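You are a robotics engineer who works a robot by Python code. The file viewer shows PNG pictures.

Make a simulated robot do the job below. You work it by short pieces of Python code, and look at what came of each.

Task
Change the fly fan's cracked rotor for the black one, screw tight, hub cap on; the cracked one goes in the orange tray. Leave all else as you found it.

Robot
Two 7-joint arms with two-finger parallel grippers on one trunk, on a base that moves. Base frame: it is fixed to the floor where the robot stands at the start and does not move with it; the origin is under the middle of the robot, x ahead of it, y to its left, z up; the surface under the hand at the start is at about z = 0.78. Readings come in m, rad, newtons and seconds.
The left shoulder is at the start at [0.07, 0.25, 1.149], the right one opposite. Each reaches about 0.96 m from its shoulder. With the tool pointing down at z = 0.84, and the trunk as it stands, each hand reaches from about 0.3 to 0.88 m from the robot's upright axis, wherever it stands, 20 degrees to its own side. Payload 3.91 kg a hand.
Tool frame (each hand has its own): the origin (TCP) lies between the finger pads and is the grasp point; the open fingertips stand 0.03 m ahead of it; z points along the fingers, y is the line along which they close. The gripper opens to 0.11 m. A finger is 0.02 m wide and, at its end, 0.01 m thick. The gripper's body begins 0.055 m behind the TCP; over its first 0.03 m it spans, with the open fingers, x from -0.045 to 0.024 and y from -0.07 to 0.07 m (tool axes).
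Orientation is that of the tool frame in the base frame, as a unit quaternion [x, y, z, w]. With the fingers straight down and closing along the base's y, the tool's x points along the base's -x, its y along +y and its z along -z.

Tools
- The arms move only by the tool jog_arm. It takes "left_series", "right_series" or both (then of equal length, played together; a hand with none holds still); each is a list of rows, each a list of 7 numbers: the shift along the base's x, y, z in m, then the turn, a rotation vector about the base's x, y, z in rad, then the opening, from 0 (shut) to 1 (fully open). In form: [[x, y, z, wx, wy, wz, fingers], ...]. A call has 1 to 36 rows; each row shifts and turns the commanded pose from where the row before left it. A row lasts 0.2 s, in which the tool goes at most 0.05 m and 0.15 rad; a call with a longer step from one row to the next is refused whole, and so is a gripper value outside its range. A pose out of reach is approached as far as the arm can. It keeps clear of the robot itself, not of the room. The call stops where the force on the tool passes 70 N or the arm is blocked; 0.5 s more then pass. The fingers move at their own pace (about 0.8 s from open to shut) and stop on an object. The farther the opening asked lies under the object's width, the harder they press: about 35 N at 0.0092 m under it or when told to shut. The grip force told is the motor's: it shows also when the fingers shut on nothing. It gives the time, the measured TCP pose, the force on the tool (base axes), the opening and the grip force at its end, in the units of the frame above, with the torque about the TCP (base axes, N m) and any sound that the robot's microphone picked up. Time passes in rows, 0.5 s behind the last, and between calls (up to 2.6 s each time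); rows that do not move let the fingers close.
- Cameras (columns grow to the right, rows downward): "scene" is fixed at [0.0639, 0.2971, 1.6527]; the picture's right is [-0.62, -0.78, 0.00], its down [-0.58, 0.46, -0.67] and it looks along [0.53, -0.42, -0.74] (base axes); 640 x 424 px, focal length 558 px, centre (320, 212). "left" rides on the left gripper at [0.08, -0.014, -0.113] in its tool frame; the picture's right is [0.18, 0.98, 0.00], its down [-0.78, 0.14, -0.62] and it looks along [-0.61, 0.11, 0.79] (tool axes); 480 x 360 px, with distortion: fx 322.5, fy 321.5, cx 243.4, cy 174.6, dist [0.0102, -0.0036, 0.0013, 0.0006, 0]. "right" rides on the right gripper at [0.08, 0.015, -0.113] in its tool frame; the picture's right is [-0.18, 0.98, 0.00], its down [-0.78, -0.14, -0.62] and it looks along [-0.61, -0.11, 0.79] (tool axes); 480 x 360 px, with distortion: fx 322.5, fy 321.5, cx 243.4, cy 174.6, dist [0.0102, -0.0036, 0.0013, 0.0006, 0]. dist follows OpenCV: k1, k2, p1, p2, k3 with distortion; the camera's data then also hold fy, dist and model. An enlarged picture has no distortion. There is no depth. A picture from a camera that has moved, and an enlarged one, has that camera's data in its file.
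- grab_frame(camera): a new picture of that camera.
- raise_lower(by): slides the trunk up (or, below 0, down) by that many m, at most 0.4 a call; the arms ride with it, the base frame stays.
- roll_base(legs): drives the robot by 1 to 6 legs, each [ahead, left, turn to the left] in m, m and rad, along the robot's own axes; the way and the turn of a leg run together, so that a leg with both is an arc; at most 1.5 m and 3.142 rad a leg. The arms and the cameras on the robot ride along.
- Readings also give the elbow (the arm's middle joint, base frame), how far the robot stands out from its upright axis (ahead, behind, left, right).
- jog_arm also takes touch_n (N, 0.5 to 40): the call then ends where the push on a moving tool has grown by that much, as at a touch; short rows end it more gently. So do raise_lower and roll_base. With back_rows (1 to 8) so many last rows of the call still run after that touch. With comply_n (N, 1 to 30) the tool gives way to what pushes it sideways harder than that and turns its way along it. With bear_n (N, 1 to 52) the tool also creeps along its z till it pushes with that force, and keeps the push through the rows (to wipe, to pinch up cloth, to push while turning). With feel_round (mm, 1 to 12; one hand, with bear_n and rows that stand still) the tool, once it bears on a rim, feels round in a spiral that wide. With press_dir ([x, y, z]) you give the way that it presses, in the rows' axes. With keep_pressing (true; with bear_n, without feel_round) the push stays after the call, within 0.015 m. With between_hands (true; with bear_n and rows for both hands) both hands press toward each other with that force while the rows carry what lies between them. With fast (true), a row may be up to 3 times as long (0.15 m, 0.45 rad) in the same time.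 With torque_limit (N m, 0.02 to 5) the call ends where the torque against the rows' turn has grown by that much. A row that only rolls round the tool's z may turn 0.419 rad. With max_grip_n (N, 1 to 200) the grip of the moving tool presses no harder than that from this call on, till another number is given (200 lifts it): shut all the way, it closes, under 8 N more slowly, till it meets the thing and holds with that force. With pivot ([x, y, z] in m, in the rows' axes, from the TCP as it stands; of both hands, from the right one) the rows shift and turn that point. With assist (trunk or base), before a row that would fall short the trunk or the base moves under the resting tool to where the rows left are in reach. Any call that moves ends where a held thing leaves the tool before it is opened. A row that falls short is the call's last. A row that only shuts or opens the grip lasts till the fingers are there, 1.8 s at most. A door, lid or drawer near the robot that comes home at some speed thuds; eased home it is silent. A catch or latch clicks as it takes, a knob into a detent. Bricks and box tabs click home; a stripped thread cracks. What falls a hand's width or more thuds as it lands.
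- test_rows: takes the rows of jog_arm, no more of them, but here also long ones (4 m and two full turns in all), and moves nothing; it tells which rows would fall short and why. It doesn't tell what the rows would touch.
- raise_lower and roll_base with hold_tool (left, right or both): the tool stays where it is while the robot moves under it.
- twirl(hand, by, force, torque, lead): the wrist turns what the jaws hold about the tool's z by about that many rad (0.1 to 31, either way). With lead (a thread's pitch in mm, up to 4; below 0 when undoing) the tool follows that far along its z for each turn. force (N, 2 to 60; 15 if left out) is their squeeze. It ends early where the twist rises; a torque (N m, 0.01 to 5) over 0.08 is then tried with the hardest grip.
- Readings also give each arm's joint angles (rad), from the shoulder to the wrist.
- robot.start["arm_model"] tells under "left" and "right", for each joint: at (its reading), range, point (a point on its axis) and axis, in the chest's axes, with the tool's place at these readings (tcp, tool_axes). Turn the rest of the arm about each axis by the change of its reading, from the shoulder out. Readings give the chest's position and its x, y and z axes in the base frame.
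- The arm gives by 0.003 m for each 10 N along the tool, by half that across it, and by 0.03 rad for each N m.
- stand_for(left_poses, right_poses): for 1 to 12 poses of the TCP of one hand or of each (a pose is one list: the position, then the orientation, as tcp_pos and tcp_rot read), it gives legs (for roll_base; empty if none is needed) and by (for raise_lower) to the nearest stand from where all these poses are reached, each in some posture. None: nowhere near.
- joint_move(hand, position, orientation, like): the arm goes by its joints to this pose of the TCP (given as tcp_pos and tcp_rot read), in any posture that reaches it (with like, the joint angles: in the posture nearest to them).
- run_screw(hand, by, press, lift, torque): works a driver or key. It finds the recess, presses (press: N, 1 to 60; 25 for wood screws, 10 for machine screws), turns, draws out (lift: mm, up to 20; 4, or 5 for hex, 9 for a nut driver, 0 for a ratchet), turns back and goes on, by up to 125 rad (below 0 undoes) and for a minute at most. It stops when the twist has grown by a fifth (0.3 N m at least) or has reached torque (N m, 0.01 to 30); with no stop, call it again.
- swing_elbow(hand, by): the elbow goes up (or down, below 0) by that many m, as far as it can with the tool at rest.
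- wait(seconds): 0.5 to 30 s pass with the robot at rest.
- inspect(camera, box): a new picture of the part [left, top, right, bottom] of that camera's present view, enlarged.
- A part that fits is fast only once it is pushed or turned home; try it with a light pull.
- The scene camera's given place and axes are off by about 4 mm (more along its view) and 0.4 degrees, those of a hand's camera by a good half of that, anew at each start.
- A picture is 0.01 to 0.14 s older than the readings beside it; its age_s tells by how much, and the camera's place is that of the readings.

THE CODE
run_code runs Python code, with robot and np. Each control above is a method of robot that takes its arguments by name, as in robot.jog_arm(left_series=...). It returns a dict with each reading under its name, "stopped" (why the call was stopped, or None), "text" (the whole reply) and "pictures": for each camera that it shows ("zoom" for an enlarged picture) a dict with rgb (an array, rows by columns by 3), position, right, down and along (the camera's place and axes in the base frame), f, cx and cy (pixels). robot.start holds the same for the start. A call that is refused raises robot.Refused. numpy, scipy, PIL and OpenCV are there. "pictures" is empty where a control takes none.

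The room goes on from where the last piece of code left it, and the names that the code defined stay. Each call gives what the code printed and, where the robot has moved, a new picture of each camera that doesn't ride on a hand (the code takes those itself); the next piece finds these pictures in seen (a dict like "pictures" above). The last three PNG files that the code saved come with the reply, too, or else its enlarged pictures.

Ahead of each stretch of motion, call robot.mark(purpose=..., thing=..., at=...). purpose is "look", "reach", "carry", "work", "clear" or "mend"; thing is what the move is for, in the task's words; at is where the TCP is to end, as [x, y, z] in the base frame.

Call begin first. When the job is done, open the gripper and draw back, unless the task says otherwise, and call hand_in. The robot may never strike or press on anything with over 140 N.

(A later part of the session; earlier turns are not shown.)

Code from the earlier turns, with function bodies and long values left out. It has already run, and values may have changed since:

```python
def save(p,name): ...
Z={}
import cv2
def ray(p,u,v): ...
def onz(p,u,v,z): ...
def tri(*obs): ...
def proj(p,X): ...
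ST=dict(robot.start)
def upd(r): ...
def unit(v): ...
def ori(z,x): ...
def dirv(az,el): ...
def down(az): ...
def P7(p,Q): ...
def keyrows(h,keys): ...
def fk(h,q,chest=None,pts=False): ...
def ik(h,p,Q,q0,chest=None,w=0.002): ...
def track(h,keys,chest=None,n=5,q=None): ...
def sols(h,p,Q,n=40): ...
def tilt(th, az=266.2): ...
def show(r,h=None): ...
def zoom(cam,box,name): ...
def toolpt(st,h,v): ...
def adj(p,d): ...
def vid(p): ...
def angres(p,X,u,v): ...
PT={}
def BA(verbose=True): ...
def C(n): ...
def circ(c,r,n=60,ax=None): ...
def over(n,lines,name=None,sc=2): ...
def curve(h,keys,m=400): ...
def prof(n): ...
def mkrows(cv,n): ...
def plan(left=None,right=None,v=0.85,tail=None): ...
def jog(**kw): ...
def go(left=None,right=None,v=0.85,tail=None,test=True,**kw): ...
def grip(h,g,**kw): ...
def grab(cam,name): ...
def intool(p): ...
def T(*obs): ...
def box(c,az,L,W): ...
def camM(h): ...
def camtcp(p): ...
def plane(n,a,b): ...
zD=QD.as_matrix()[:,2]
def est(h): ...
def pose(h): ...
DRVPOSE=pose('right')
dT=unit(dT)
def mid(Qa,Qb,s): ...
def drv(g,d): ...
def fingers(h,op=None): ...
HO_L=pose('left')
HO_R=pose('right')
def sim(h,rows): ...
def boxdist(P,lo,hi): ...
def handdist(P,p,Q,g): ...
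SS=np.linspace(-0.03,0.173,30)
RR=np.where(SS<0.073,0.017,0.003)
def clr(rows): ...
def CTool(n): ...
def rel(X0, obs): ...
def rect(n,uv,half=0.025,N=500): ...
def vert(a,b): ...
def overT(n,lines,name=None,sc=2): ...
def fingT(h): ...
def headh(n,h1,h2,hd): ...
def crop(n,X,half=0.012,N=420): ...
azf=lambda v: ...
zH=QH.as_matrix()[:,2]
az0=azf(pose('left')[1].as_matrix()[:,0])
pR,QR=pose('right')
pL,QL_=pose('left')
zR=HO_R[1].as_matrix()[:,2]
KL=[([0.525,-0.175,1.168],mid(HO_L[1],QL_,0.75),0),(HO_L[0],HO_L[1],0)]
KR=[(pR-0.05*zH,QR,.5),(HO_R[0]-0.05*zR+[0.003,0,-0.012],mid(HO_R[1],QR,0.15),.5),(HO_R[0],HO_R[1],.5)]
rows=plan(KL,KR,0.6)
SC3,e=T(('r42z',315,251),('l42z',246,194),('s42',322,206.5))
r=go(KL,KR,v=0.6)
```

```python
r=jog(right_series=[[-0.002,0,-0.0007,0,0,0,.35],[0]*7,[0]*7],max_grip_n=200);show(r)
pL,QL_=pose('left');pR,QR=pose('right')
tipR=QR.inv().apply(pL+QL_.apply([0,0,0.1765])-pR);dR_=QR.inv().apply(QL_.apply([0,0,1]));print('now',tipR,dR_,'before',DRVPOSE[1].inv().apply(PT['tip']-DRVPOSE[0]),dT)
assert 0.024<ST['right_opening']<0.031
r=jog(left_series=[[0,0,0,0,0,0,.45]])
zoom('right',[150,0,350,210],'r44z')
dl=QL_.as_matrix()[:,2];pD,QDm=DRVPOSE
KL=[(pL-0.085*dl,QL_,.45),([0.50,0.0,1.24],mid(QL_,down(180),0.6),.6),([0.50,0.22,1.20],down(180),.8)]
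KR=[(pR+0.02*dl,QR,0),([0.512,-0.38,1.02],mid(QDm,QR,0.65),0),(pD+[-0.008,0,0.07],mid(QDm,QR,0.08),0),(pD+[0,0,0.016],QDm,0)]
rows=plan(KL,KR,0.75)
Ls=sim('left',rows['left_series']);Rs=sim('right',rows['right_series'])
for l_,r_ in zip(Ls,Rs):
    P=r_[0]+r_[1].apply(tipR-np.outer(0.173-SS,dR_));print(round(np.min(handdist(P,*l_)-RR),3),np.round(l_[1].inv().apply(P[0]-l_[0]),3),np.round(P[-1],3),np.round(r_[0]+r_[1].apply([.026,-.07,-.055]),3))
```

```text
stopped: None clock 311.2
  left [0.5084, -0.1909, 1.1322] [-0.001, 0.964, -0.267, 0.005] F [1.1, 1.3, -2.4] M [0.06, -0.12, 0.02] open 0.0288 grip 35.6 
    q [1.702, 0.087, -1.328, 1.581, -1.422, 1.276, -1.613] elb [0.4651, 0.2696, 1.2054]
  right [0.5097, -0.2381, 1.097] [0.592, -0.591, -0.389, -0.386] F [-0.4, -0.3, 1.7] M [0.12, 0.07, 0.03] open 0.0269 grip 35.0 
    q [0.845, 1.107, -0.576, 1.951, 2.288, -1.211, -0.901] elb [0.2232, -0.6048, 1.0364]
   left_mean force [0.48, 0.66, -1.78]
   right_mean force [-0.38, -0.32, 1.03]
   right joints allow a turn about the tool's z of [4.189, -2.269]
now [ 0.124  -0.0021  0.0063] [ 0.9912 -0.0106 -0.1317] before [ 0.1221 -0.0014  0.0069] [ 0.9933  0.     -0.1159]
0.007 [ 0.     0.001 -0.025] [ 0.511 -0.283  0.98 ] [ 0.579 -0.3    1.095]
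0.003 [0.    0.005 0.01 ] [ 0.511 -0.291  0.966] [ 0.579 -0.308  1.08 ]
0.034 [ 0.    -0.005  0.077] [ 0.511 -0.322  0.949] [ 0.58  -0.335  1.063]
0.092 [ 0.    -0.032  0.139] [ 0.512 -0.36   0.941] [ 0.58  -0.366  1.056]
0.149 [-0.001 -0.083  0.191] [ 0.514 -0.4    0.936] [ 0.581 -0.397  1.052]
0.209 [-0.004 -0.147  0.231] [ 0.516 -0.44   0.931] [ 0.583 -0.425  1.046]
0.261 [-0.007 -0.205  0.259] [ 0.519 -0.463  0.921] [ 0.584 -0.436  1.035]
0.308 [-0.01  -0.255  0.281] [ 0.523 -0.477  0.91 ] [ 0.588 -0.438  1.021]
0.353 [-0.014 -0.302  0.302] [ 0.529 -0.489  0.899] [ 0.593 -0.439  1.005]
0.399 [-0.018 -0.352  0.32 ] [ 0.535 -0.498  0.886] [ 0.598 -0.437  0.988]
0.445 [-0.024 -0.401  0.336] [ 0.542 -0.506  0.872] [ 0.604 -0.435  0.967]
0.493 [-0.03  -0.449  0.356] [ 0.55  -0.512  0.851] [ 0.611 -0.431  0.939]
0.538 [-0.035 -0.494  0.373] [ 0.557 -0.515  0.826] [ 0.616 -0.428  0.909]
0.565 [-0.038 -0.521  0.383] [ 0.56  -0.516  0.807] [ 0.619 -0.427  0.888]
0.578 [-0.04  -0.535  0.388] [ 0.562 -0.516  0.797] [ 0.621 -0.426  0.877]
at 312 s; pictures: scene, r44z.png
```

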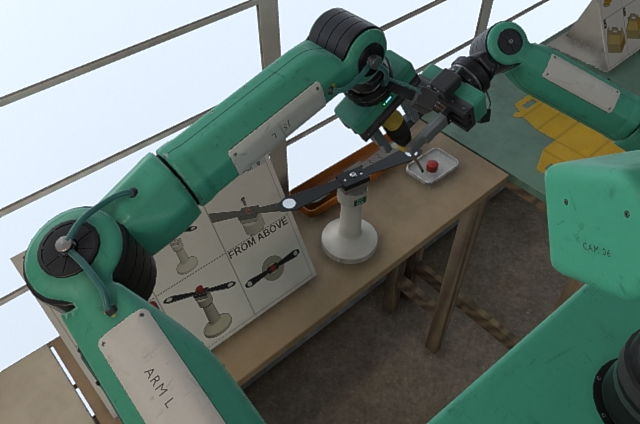

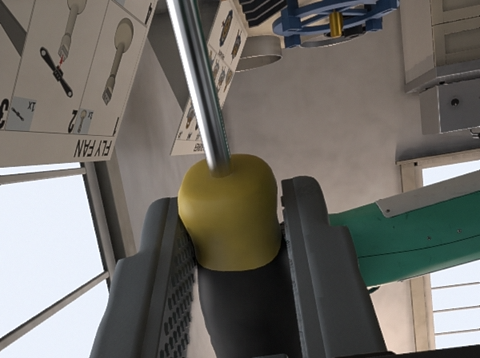

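```python
KL=[(pL-0.085*dl,QL_,.6),([0.50,-0.04,1.24],mid(QL_,down(180),0.6),.8),([0.50,0.09,1.21],down(180),.9)]
KR=[(pR+0.035*dl,QR,0),([0.508,-0.385,1.01],mid(QDm,QR,0.7),0),([0.515,-0.405,0.905],mid(QDm,QR,0.2),0),(pD+[0,0,0.016],QDm,0)]
rows=plan(KL,KR,0.75)
blade=np.array([SC3+[0,0,-0.005]+a_*dirv(263,0)+b_*dirv(353,0) for a_,b_ in [(0.15,0.006),(0.15,-0.006),(0.13,0.02),(0.13,-0.02),(0.09,-0.017),(0.05,-0.013)]])
for l_,r_ in zip(sim('left',rows['left_series']),sim('right',rows['right_series'])):
    P=r_[0]+r_[1].apply(tipR-np.outer(0.173-SS,dR_));print(round(np.min(handdist(P,*l_)-RR),3),round(handdist(blade,r_[0],r_[1],0.25).min(),3),round((np.linalg.norm(P[:,None]-blade[None],axis=2).min(1)-RR).min(),3),end=' | ')
robot.mark(purpose='carry',thing='screwdriver',at=pD.tolist())
r=go(KL,KR,0.75)
r=jog(right_series=[[0,0,-0.004,0,0,0,0]]*2+[[0,0,-0.0015,0,0,0,0]]*8,touch_n=2.5);show(r,'right');print(pose('right')[0]-pD)
zoom('right',[150,0,350,210],'r45z');zoom('scene',[390,140,496,240],'s45');
```

```text
0.007 0.083 0.055 | 0.004 0.072 0.052 | 0.034 0.078 0.046 | 0.086 0.065 0.046 | 0.141 0.05 0.05 | 0.196 0.047 0.056 | 0.241 0.042 0.052 | 0.283 0.04 0.042 | 0.325 0.051 0.035 | 0.367 0.062 0.041 | 0.41 0.049 0.067 | 0.45 0.038 0.099 | 0.473 0.031 0.122 | 0.485 0.024 0.134 | stopped: None clock 315.5
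  left [0.5019, 0.0896, 1.2112] [-0.001, 1.0, 0.0, -0.001] F [0.1, -0.1, 1.1] M [0.02, 0.0, 0.0] open 0.0988 grip 0.0 
    q [2.075, 0.525, -1.522, 1.756, -1.077, 1.772, -1.847] elb [0.3828, 0.434, 1.3188]
  right [0.5489, -0.3965, 0.8292] [0.738, -0.668, -0.075, -0.068] F [-0.7, -0.4, -0.4] M [-0.02, 0.03, 0.0] open 0.0266 grip 34.5 
    q [0.775, 1.094, -0.866, 1.737, 1.419, -1.51, -1.161] elb [0.2145, -0.5992, 1.0155]
   left joints allow a turn about the tool's z of [1.222, -5.411]
   right joints allow a turn about the tool's z of [4.189, -1.745]
stopped: stopped in row 9 (right hand): the force on the tool changed by as much as was asked; the commanded pose now lies on the row's line, as far along as the tool got clock 317.8
  right [0.5488, -0.3974, 0.8136] [0.738, -0.668, -0.075, -0.068] F [0.4, -0.3, 1.1] M [0.05, -0.01, 0.02] open 0.0266 grip 34.6 
    q [0.756, 1.086, -0.874, 1.721, 1.403, -1.485, -1.171] elb [0.2168, -0.5965, 1.0119]
   right joints allow a turn about the tool's z of [4.189, -1.745]
   stopped in row 9 (right hand) the force on the tool changed by as much as was asked; the commanded pose now lies on the row's line, as far along as the tool got
[ 0.0011 -0.0002  0.0021]
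at 318 s; pictures: scene, r45z.png, s45.png
```

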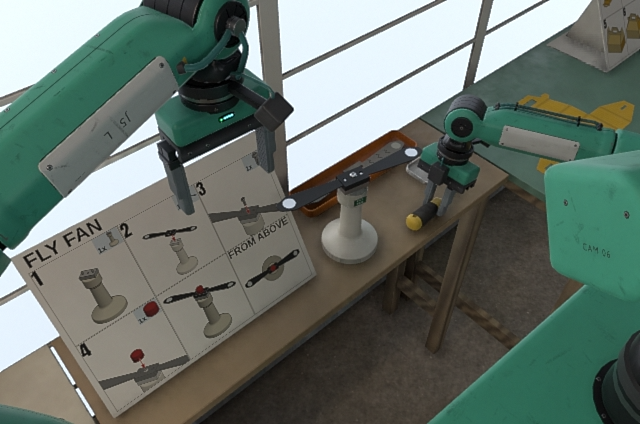

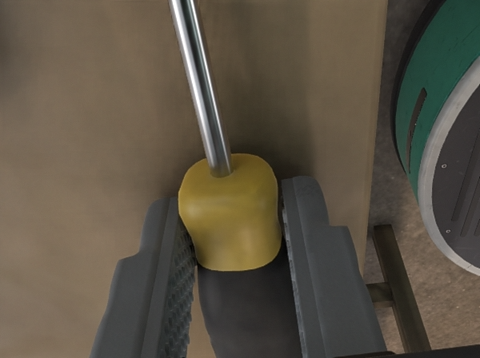

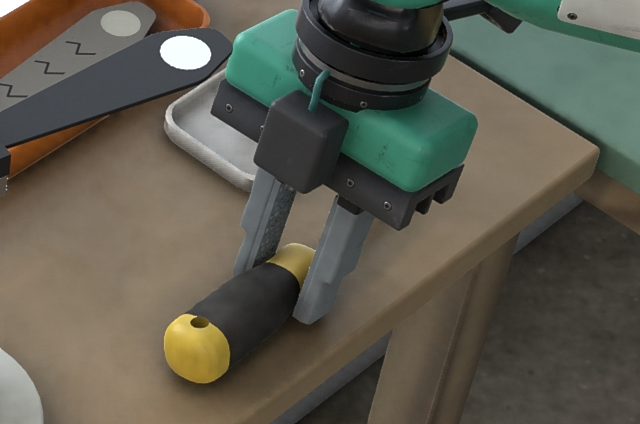

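```python
robot.mark(purpose='clear',thing='screwdriver',at=(pD-0.05*zD).tolist())
r=jog(right_series=[[0,0,0,0,0,0,.42]])
p,Q=pose('right');QC=down(271);PC=np.array([0.6395,-0.478,0.8168])
robot.mark(purpose='reach',thing='hub cap',at=PC.tolist())
r=go(right=[(p-0.042*zD+[0,-0.006,0],Q,.42),([0.628,-0.472,0.86],mid(Q,QC,0.9),.36),(PC+[0,0,0.010],QC,.36)],v=0.7)
zoom('right',[170,70,330,190],'r46z');zoom('scene',[390,140,496,240],'s46')
dz=pose('right')[0][2]-0.7816
overT('r46z',[circ([0,0,dz],0.0135),circ([0,0,dz-0.016],0.0135)]);overT('r3z',[circ([0,0,0.0355],0.0135),circ([0,0,0.0355-0.016],0.0135)]);print(dz)
```

```text
stopped: None clock 320.1
  right [0.6379, -0.4787, 0.8261] [0.715, -0.699, -0.001, -0.003] F [-0.6, -0.3, 0.4] M [0.01, -0.01, -0.02] open 0.0405 grip 0.1 
    q [0.937, 0.951, -0.913, 1.37, 1.206, -1.606, -1.302] elb [0.2731, -0.5668, 1.0108]
   right joints allow a turn about the tool's z of [4.538, -1.745]
0.04456096399890275
at 320 s; pictures: scene, s46.png, r46z_o.png, r3z_o.png
```

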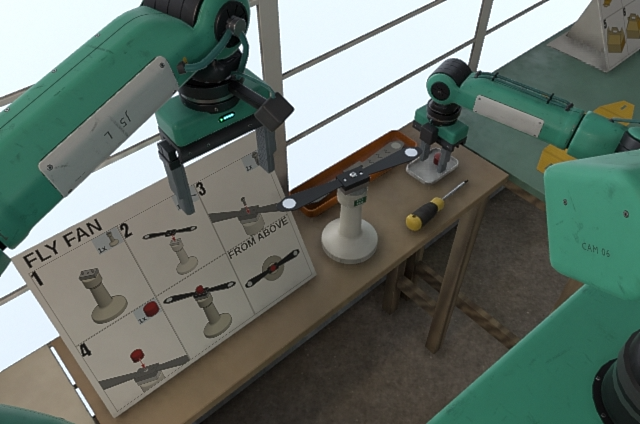

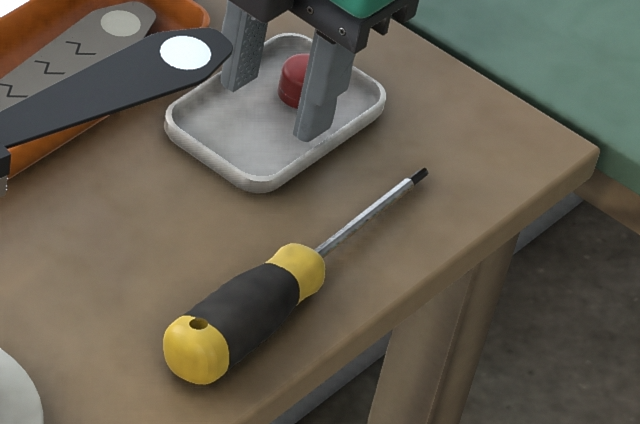

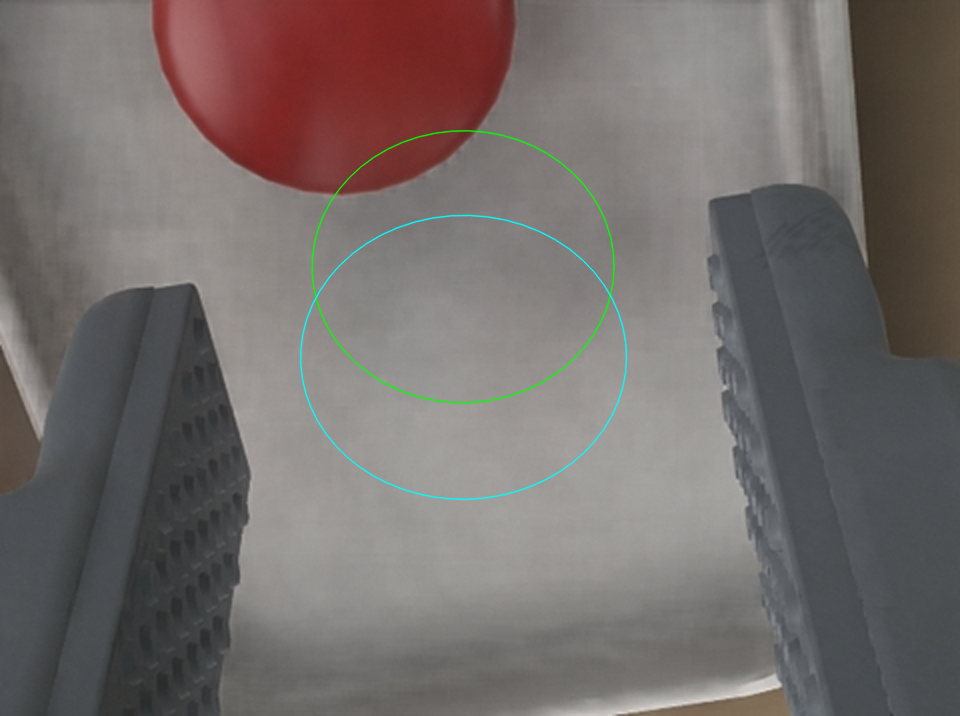

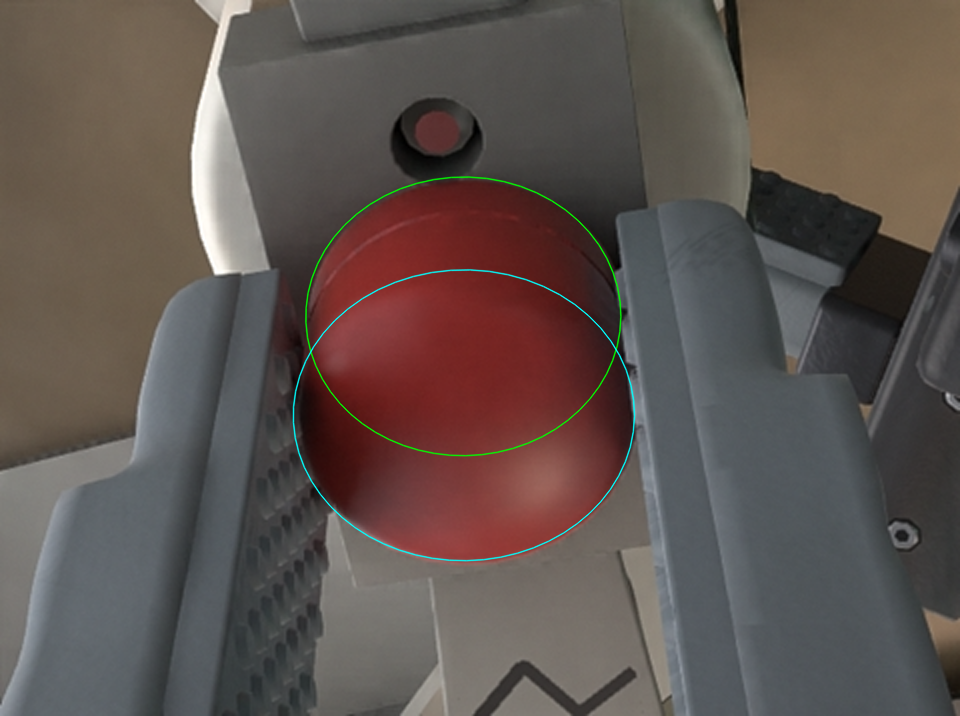

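```python
def redc(n):
    im=Z[n]['rgb'].astype(int);m=((im[...,0]>1.7*im[...,1])&(im[...,0]>1.6*im[...,2])&(im[...,2]>0.75*im[...,1])&(im[...,0]>50)).astype('u1')
    k,lab,st_,cen=cv2.connectedComponentsWithStats(m);i=1+np.argmax(st_[1:,4]);x,y,w,h=st_[i,:4];return x+w/2-.5,y+h/2-.5
for n in ['s10z','s12','s21','s22','s43']: print(n,onz(C(n),*redc(n),0.79))
grab('right','r47');zoom('right',[140,0,320,135],'r47z');print('now',onz(C('r47z'),*redc('r47z'),0.79))
print(r['text'])
zoom('scene',[400,135,470,190],'s47');
```

```text
s10z [ 0.6373 -0.4774  0.79  ]
s12 [ 0.6371 -0.4771  0.79  ]
s21 [ 0.6377 -0.4771  0.79  ]
s22 [ 0.6377 -0.4771  0.79  ]
s43 [ 0.6369 -0.4772  0.79  ]
now [ 0.6452 -0.5077  0.79  ]
clock: 320.1
left_tcp_pos: [0.5016, 0.0895, 1.2114]
left_tcp_rot: [-0.001, 1.0, -0.001, -0.001]
left_contact_force: [-0.2, 0.1, -0.1]
left_moment: [0.0, 0.01, 0.01]
left_opening: 0.0988
left_gripper_force: 0.0
left_joint angles: [2.075, 0.527, -1.522, 1.758, -1.077, 1.772, -1.847]
left_elbow: [0.3828, 0.434, 1.3188]
right_tcp_pos: [0.6379, -0.4787, 0.8261]
right_tcp_rot: [0.715, -0.699, -0.001, -0.003]
right_contact_force: [-0.6, -0.3, 0.4]
right_moment: [0.01, -0.01, -0.02]
right_opening: 0.0405
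right_gripper_force: 0.1
right_joint angles: [0.937, 0.951, -0.913, 1.37, 1.206, -1.606, -1.302]
right_elbow: [0.2731, -0.5668, 1.0108]
right joints allow a turn about the tool's z of: [4.538, -1.745]
trunk travel left (down, up): [-0.582, 0.358]
robot x, y, heading: [0.0014, 0.0038, 0.002]
stands out: [0.695, 0.29, 0.501, 0.648]
chest position: [0.0056, -0.0017, 1.1477]
chest axes: [[1.0, 0.0, -0.0039], [0.0, 1.0, 0.0011], [0.0039, -0.0011, 1.0]]
at 320 s; pictures: r47.png, r47z.png, s47.png
```

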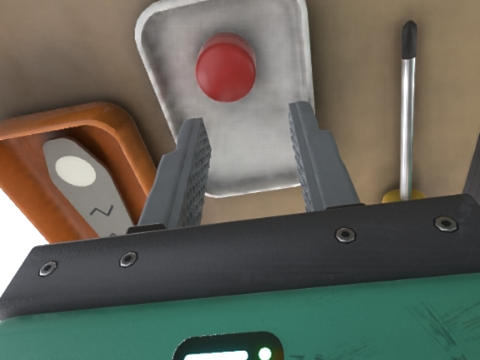

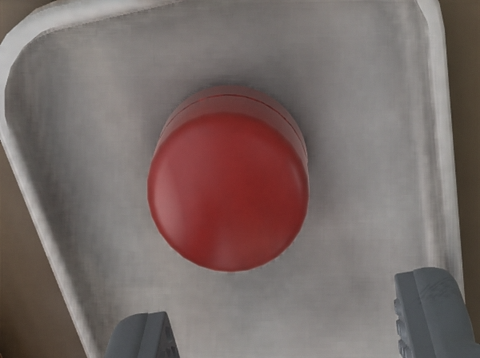

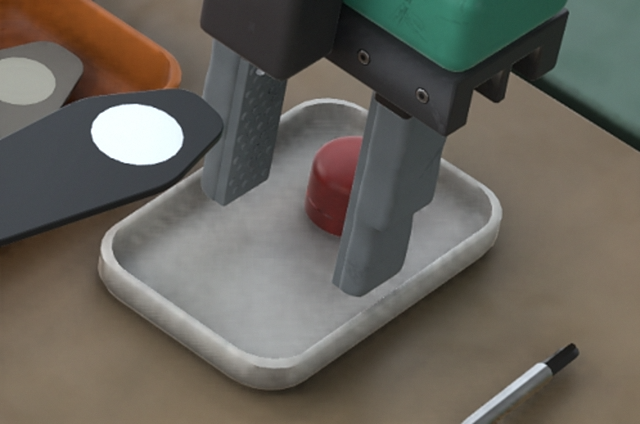

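```python
c=CTool('r47z');p,Q=pose('right')
cT=onz(c,228.5,190.5,dz-0.016);print(cT,p+Q.apply(cT))
print('rim inner +x side',[onz(c,u,v,dz-0.0105) for u,v in [(12,130),(45,215),(80,310)]],'-x side',[onz(c,u,v,dz-0.0105) for u,v in [(432,60),(440,200)]])
overT('r47z',[circ([cT[0],cT[1],dz],0.0135),circ([cT[0],cT[1],dz-0.016],0.0135)])
```

```text
[ 0.031  -0.0039  0.0286] [ 0.6435 -0.5094  0.7975]
rim inner +x side [array([ 0.0454, -0.0375,  0.0341]), array([ 0.0306, -0.0372,  0.0341]), array([ 0.0117, -0.0372,  0.0341])] -x side [array([0.0435, 0.0312, 0.0341]), array([0.0208, 0.0309, 0.0341])]
at 320 s; pictures: r47z_o.png
```

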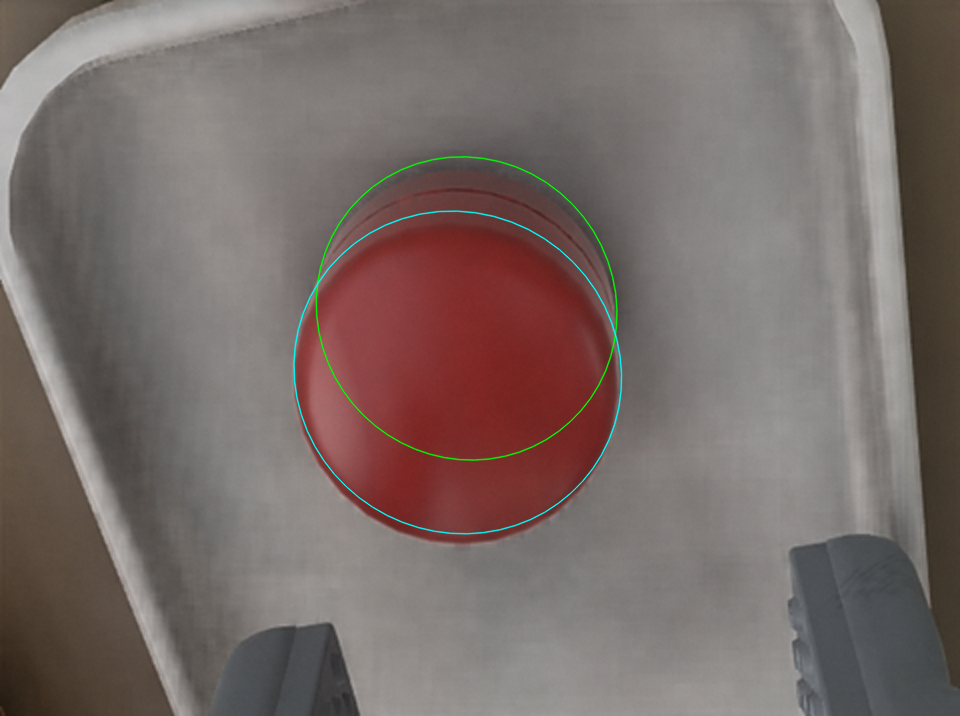

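```python
robot.mark(purpose='mend',thing='hub cap',at=[0.643,-0.5085,0.817])
rows=[[*Q.apply(v),0,0,0,g_] for v,g_ in [([0.005,-0.0025,0],.36),([0.011,-0.0007,0.002],.36),([0.010,0,0.004],.36),([0.004,0,0.003],.36)]]
r=jog(right_series=rows);show(r,'right')
zoom('right',[170,70,330,190],'r48z');dz=pose('right')[0][2]-0.7816;print(dz)
overT('r48z',[circ([0,0,dz],0.0135),circ([0,0,dz-0.016],0.0135)])
```

```text
stopped: None clock 321.4
  right [0.6421, -0.5067, 0.8153] [0.715, -0.699, 0.0, -0.004] F [-0.1, -0.2, -0.3] M [0.02, 0.02, 0.02] open 0.0405 grip 0.0 
    q [0.934, 0.958, -0.909, 1.297, 1.204, -1.578, -1.377] elb [0.2742, -0.5681, 1.0105]
   right joints allow a turn about the tool's z of [4.887, -1.571]
0.03415440228137678
at 321 s; pictures: scene, r48z.png, r48z_o.png
```

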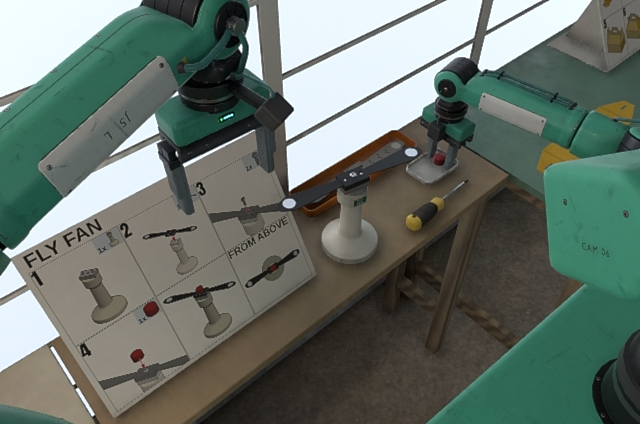

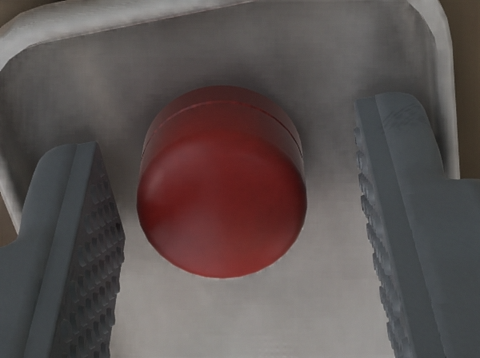

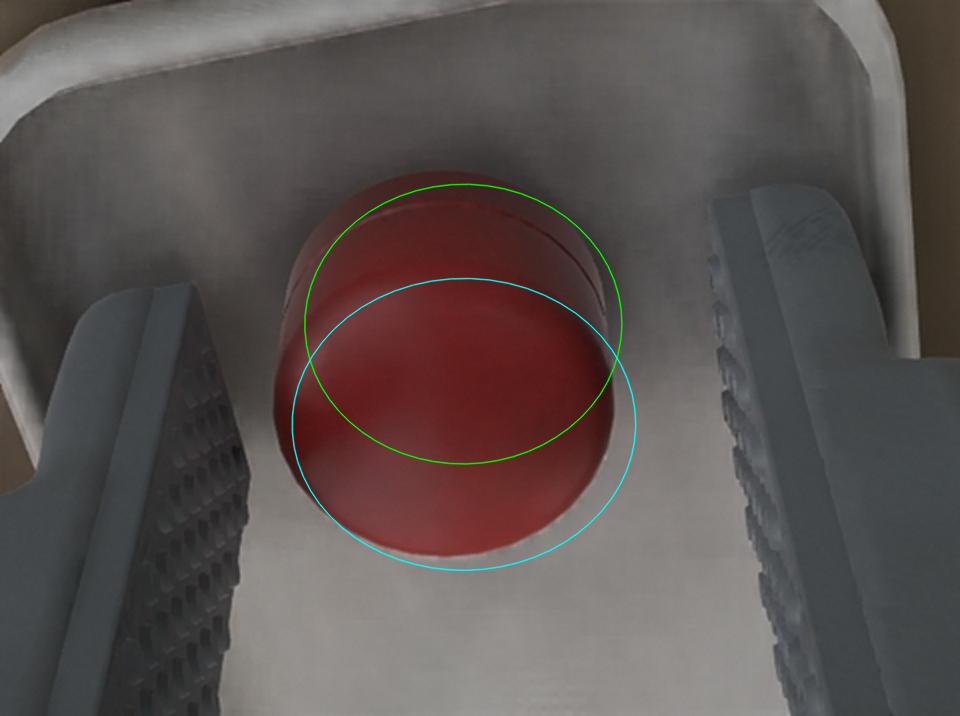

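```python
r=jog(right_series=[[0.001,-0.0005,0,0,0,0,0]],max_grip_n=15);show(r,'right')
zoom('right',[170,70,330,190],'r49z')
p,Q=pose('right');QF=down(266);PK=np.array([0.5935,-0.1957,0.962+0.0345])
robot.mark(purpose='carry',thing='hub cap',at=PK.tolist())
r=go(right=[(p+[-0.003,0.006,0.09],Q,0),([0.622,-0.41,1.02],mid(Q,QF,0.5),0),(PK+[0.002,-0.03,0.034],QF,0),(PK+[0,0,0.013],QF,0)],v=0.8)
print(pose('right')[0]-PK)
zoom('right',[170,50,330,190],'r50z');zoom('scene',[320,155,380,195],'s50')
overT('r50z',[circ([0,0,0.0345],0.0135),circ([0,0,0.0345-0.016],0.0135)])
```

```text
stopped: None clock 322.5
  right [0.6435, -0.5071, 0.8173] [0.713, -0.701, -0.001, -0.003] F [0.0, 0.2, 0.0] M [-0.02, 0.0, 0.0] open 0.0265 grip 13.6 
    q [0.935, 0.955, -0.908, 1.292, 1.204, -1.578, -1.375] elb [0.2733, -0.5682, 1.0128]
   right joints allow a turn about the tool's z of [4.887, -1.571]
stopped: None clock 326.4
  right [0.5944, -0.1945, 1.011] [-0.683, 0.731, 0.0, -0.001] F [-0.3, 0.7, 0.0] M [0.01, 0.02, -0.01] open 0.0265 grip 13.1 
    q [1.499, 0.703, -1.318, 1.744, 1.548, -1.785, -0.473] elb [0.3891, -0.4918, 1.1269]
   right joints allow a turn about the tool's z of [3.491, -2.443]
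[0.0011 0.001  0.0148]
at 326 s; pictures: scene, r50z.png, s50.png, r50z_o.png
```

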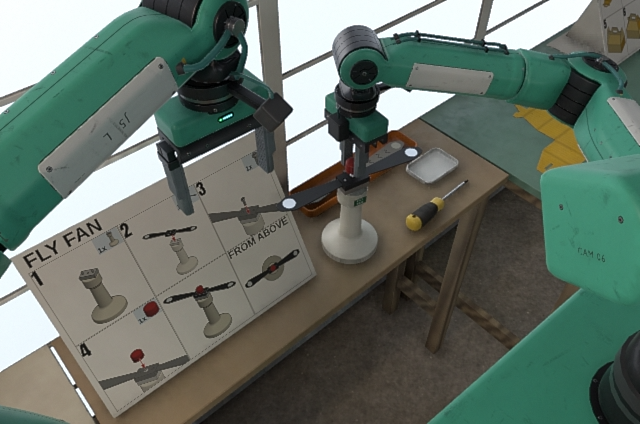

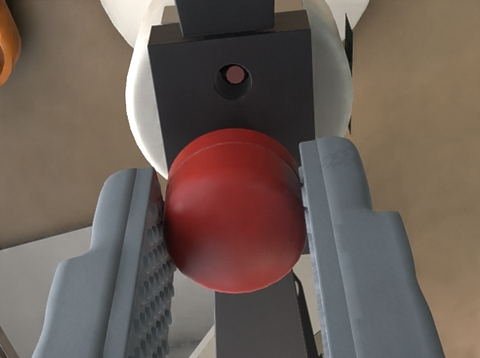

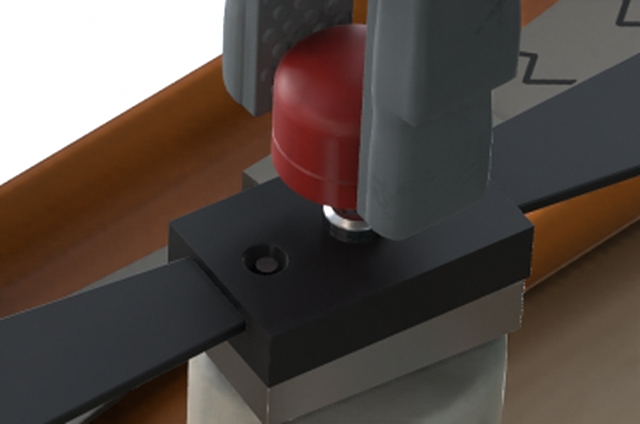

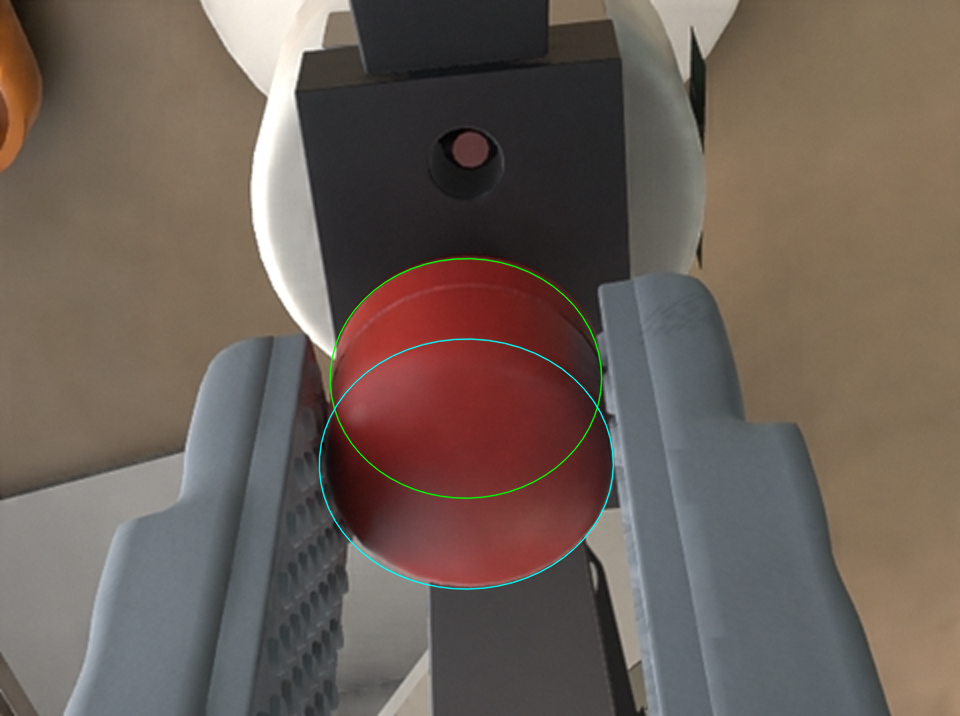

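```python
c=CTool('r50z');p,Q=pose('right');zt=p[2]-0.962
cl=C('l42z');pa,pb=onz(cl,141.5,141.5,0.960),onz(cl,348.5,224,0.960);ha,hb=onz(cl,145,150,0.962),onz(cl,354.5,225.5,0.962);sc=onz(cl,246,194,0.9662)
print('pins az',azf(pa-pb),'holes az',azf(ha-hb),sc-(pa+pb)/2,sc-(ha+hb)/2)
pinT=onz(c,235,74.5,zt+0.002);holeT=onz(c,233,81,zt)
s1=Q.apply(pinT)+(sc-pa);s2=Q.apply(holeT)+(sc-ha);print(s1,s2,'width',np.linalg.norm(onz(c,148,46,zt)-onz(c,311,29,zt)))
capT=np.array([0.0002,0.0002,0.0345]);d=(s1+s2)/2-Q.apply(capT);print(d)
print('scene screw',onz(C('s42'),322,206.5,0.9662),'cap',p+Q.apply(capT))
r=jog(right_series=[[d[0],d[1],-0.004,0,0,0,0],[0,0,-0.004,0,0,0,0]]);show(r,'right')
zoom('right',[170,70,330,190],'r51z');zoom('scene',[320,155,380,195],'s51')
p,Q=pose('right');zt=p[2]-0.962
overT('r51z',[circ(capT*[1,1,0]+Q.inv().apply((ha-sc)*[1,1,0])+[0,0,zt],0.00375),circ(capT*[1,1,0]+Q.inv().apply((pa-sc)*[1,1,0])+[0,0,zt+.002],0.0018)])
```

```text
pins az 260.1873968770639 holes az 262.0120209991753 [-0.      0.      0.0062] [-0.0001 -0.0007  0.0042]
[-0.0021 -0.0001 -0.0451] [-0.0021 -0.0004 -0.0451] width 0.03180147764741876
[-0.0018  0.0001 -0.0106]
scene screw [ 0.5937 -0.1959  0.9662] cap [ 0.5943 -0.195   0.9768]
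stopped: None clock 327.3
  right [0.5932, -0.1964, 1.0033] [-0.683, 0.731, 0.0, -0.002] F [0.0, -0.6, -0.2] M [0.03, 0.01, 0.0] open 0.0265 grip 13.4 
    q [1.487, 0.71, -1.321, 1.754, 1.539, -1.775, -0.471] elb [0.3847, -0.498, 1.1218]
   right joints allow a turn about the tool's z of [3.491, -2.443]
at 327 s; pictures: scene, r51z.png, s51.png, r51z_o.png
```

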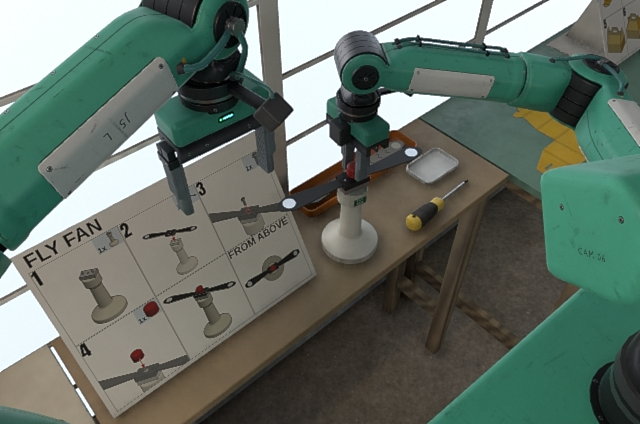

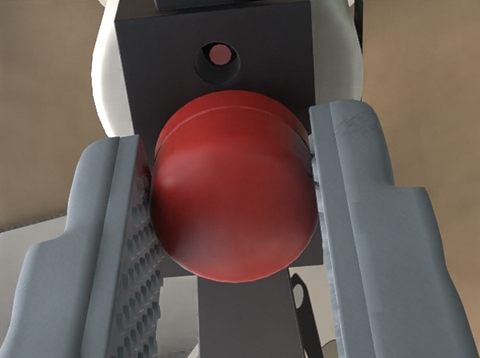

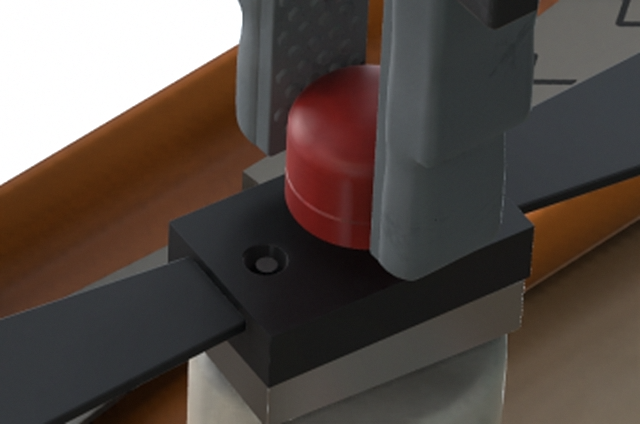

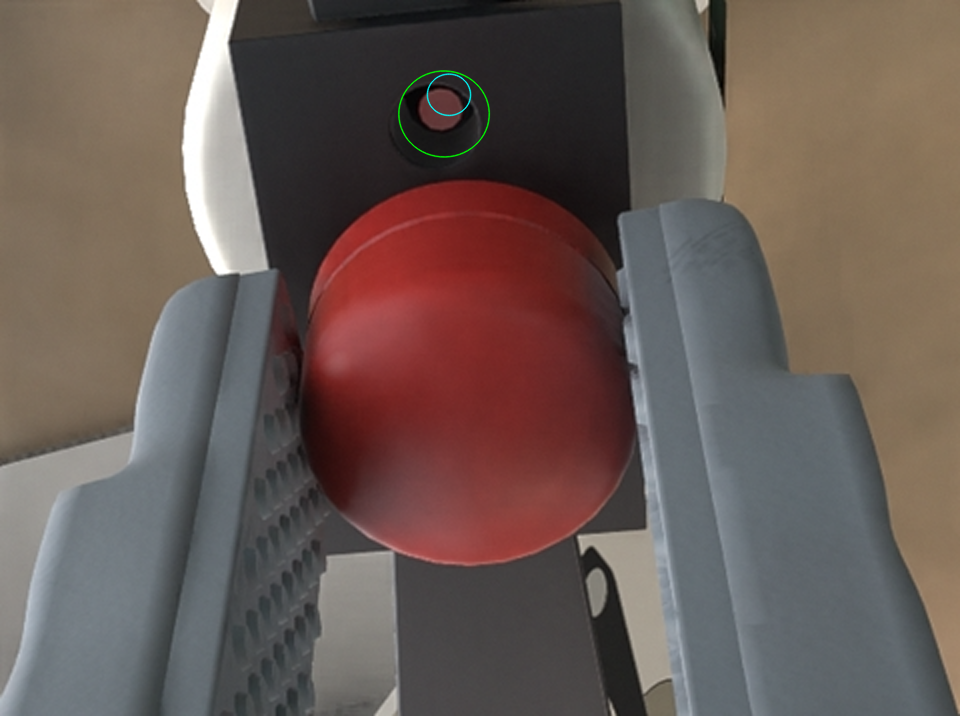

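```python
robot.mark(purpose='work',thing='hub cap',at=PK.tolist())
r=jog(right_series=[[0.0008,0.0008,-0.001,0,0,0,0]]+[[0,0,-0.0015,0,0,0,0]]*8,touch_n=16,max_grip_n=22);print(r['text']);print(pose('right')[0]-PK)
zoom('right',[170,70,330,190],'r52z');zoom('scene',[320,155,380,195],'s52');
```

```text
clock: 329.9
left_tcp_pos: [0.5012, 0.0918, 1.2115]
left_tcp_rot: [-0.001, 1.0, -0.001, -0.001]
left_contact_force: [-0.5, -0.4, 1.3]
left_moment: [0.02, -0.03, 0.0]
left_opening: 0.0988
left_gripper_force: 0.1
left_joint angles: [2.079, 0.524, -1.518, 1.751, -1.073, 1.777, -1.848]
left_elbow: [0.3818, 0.4343, 1.3189]
right_tcp_pos: [0.5932, -0.195, 0.9985]
right_tcp_rot: [-0.683, 0.731, -0.001, -0.002]
right_contact_force: [0.0, -1.1, 0.0]
right_moment: [-0.03, -0.02, 0.03]
right_opening: 0.026
right_gripper_force: 20.2
right_joint angles: [1.477, 0.707, -1.323, 1.751, 1.529, -1.77, -0.473]
right_elbow: [0.3857, -0.4956, 1.1165]
right joints allow a turn about the tool's z of: [3.491, -2.443]
trunk travel left (down, up): [-0.579, 0.361]
robot x, y, heading: [0.0014, 0.0038, 0.002]
stands out: [0.651, 0.29, 0.501, 0.575]
chest position: [0.0042, -0.001, 1.1438]
chest axes: [[1.0, 0.0, -0.0038], [0.0, 1.0, 0.0006], [0.0038, -0.0006, 1.0]]
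heard: snap
stopped in row 9 (right hand): the force on the tool changed by as much as was asked; the commanded pose now lies on the row's line, as far along as the tool got
[-0.      0.0004  0.0015]
at 330 s; pictures: scene, r52z.png, s52.png
```

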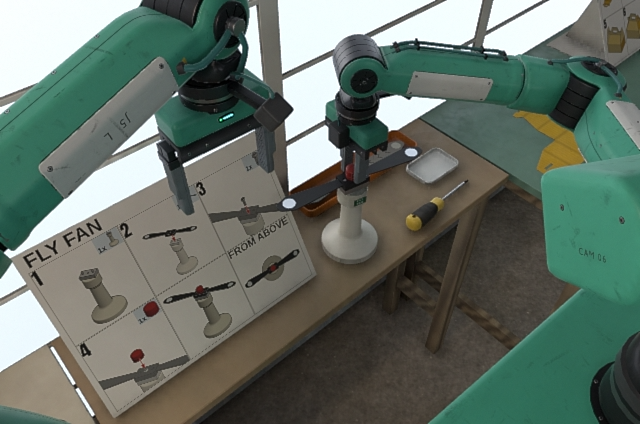

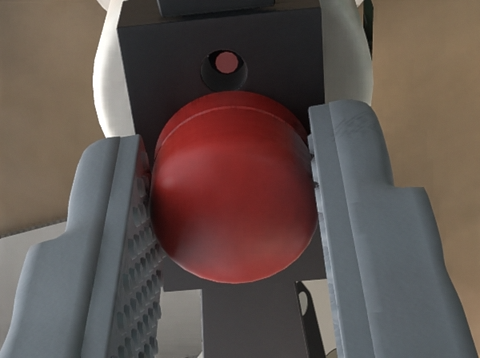

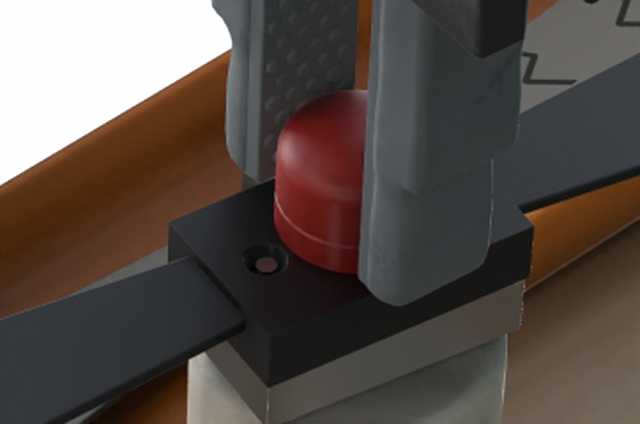

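```python
r=jog(right_series=[[0,0,0.0003,0,0,0,0]]*2+[[0]*7]*3);show(r,'right');print(pose('right')[0]-PK)
zoom('scene',[320,155,380,195],'s53');
```

```text
stopped: None clock 330.9
  right [0.5934, -0.195, 0.9986] [-0.683, 0.731, 0.0, -0.003] F [-2.1, -0.7, -3.5] M [0.01, -0.01, 0.0] open 0.026 grip 20.2 
    q [1.477, 0.707, -1.323, 1.751, 1.529, -1.77, -0.473] elb [0.3857, -0.4956, 1.1165]
   left_mean force [-0.13, -0.27, 0.14]
   right_mean force [-1.72, 0.05, -2.37]
   right joints allow a turn about the tool's z of [3.491, -2.443]
[0.0001 0.0004 0.0016]
at 331 s; pictures: scene, s53.png
```

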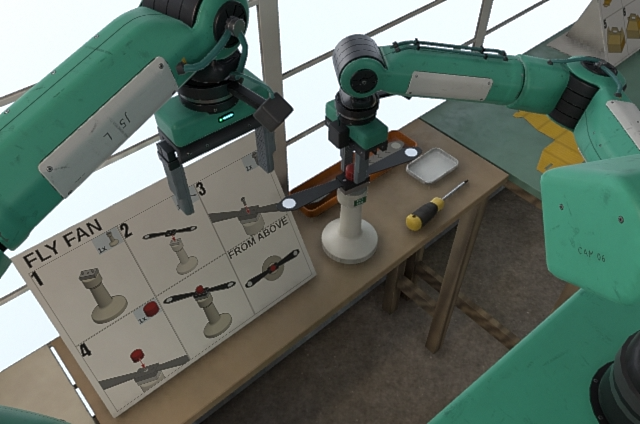

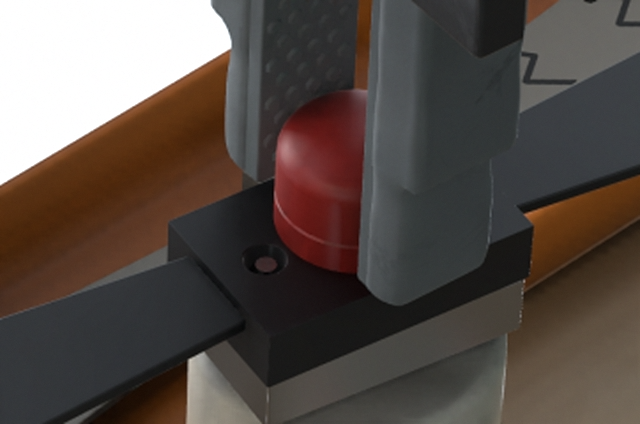

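```python
robot.mark(purpose='clear',thing='hub cap',at=[0.53,-0.30,1.15])
r=jog(right_series=[[0,0,-0.0005,0,0,0,0.5],[0,0,0,0,0,0,0.55]],max_grip_n=200);show(r,'right')
zoom('right',[170,70,330,190],'r54z')
p,Q=pose('right')
r=go(right=[(p+[0,0,0.05],Q,.7),([0.54,-0.29,1.15],Q,1.0)])
zoom('scene',[300,145,406,215],'f1');zoom('scene',[260,110,480,280],'f2');zoom('right',[150,70,290,175],'f3');
```

```text
stopped: None clock 331.9
  right [0.5933, -0.1954, 0.999] [-0.683, 0.731, 0.001, -0.002] F [-0.1, -0.4, 0.3] M [-0.02, -0.03, -0.01] open 0.0598 grip 0.0 
    q [1.477, 0.709, -1.321, 1.751, 1.531, -1.77, -0.475] elb [0.3859, -0.4946, 1.1199]
   right joints allow a turn about the tool's z of [3.491, -2.443]
stopped: None clock 334.5
  right [0.5395, -0.2879, 1.1472] [-0.683, 0.73, -0.002, 0.0] F [0.2, 0.6, -0.8] M [0.03, 0.01, -0.06] open 0.1087 grip 0.0 
    q [1.897, 0.932, -1.473, 1.819, 1.85, -1.868, -0.565] elb [0.3092, -0.5571, 1.2291]
   right joints allow a turn about the tool's z of [3.665, -2.443]
at 335 s; pictures: scene, f1.png, f2.png, f3.png
```

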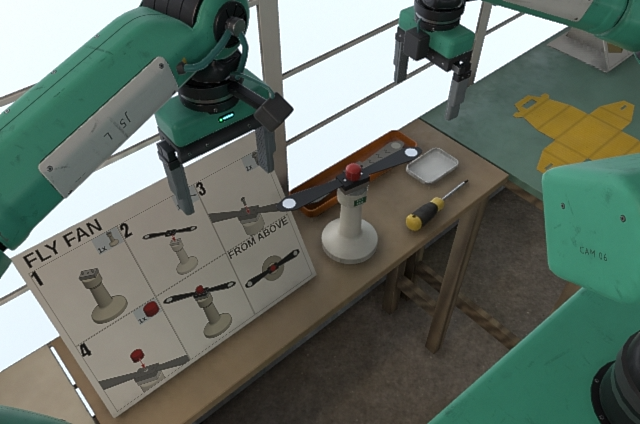

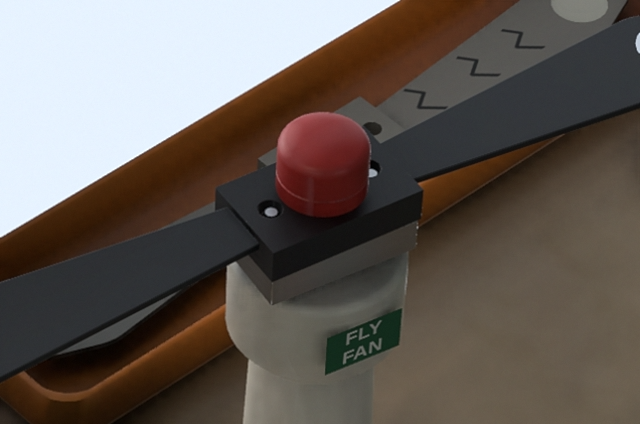

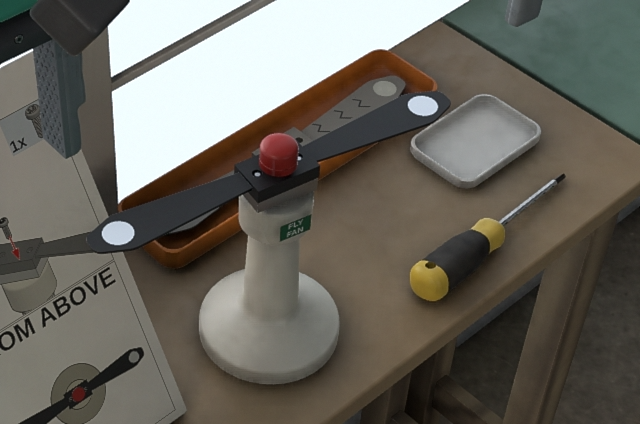

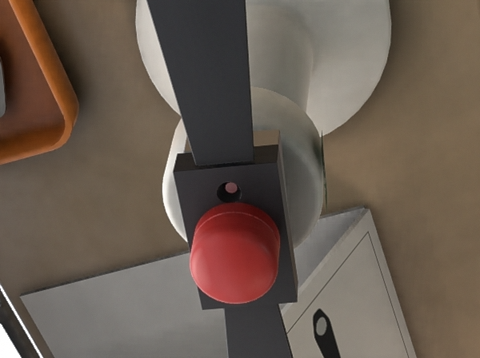

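Request:
hand_in()

```text
Handed in.
```

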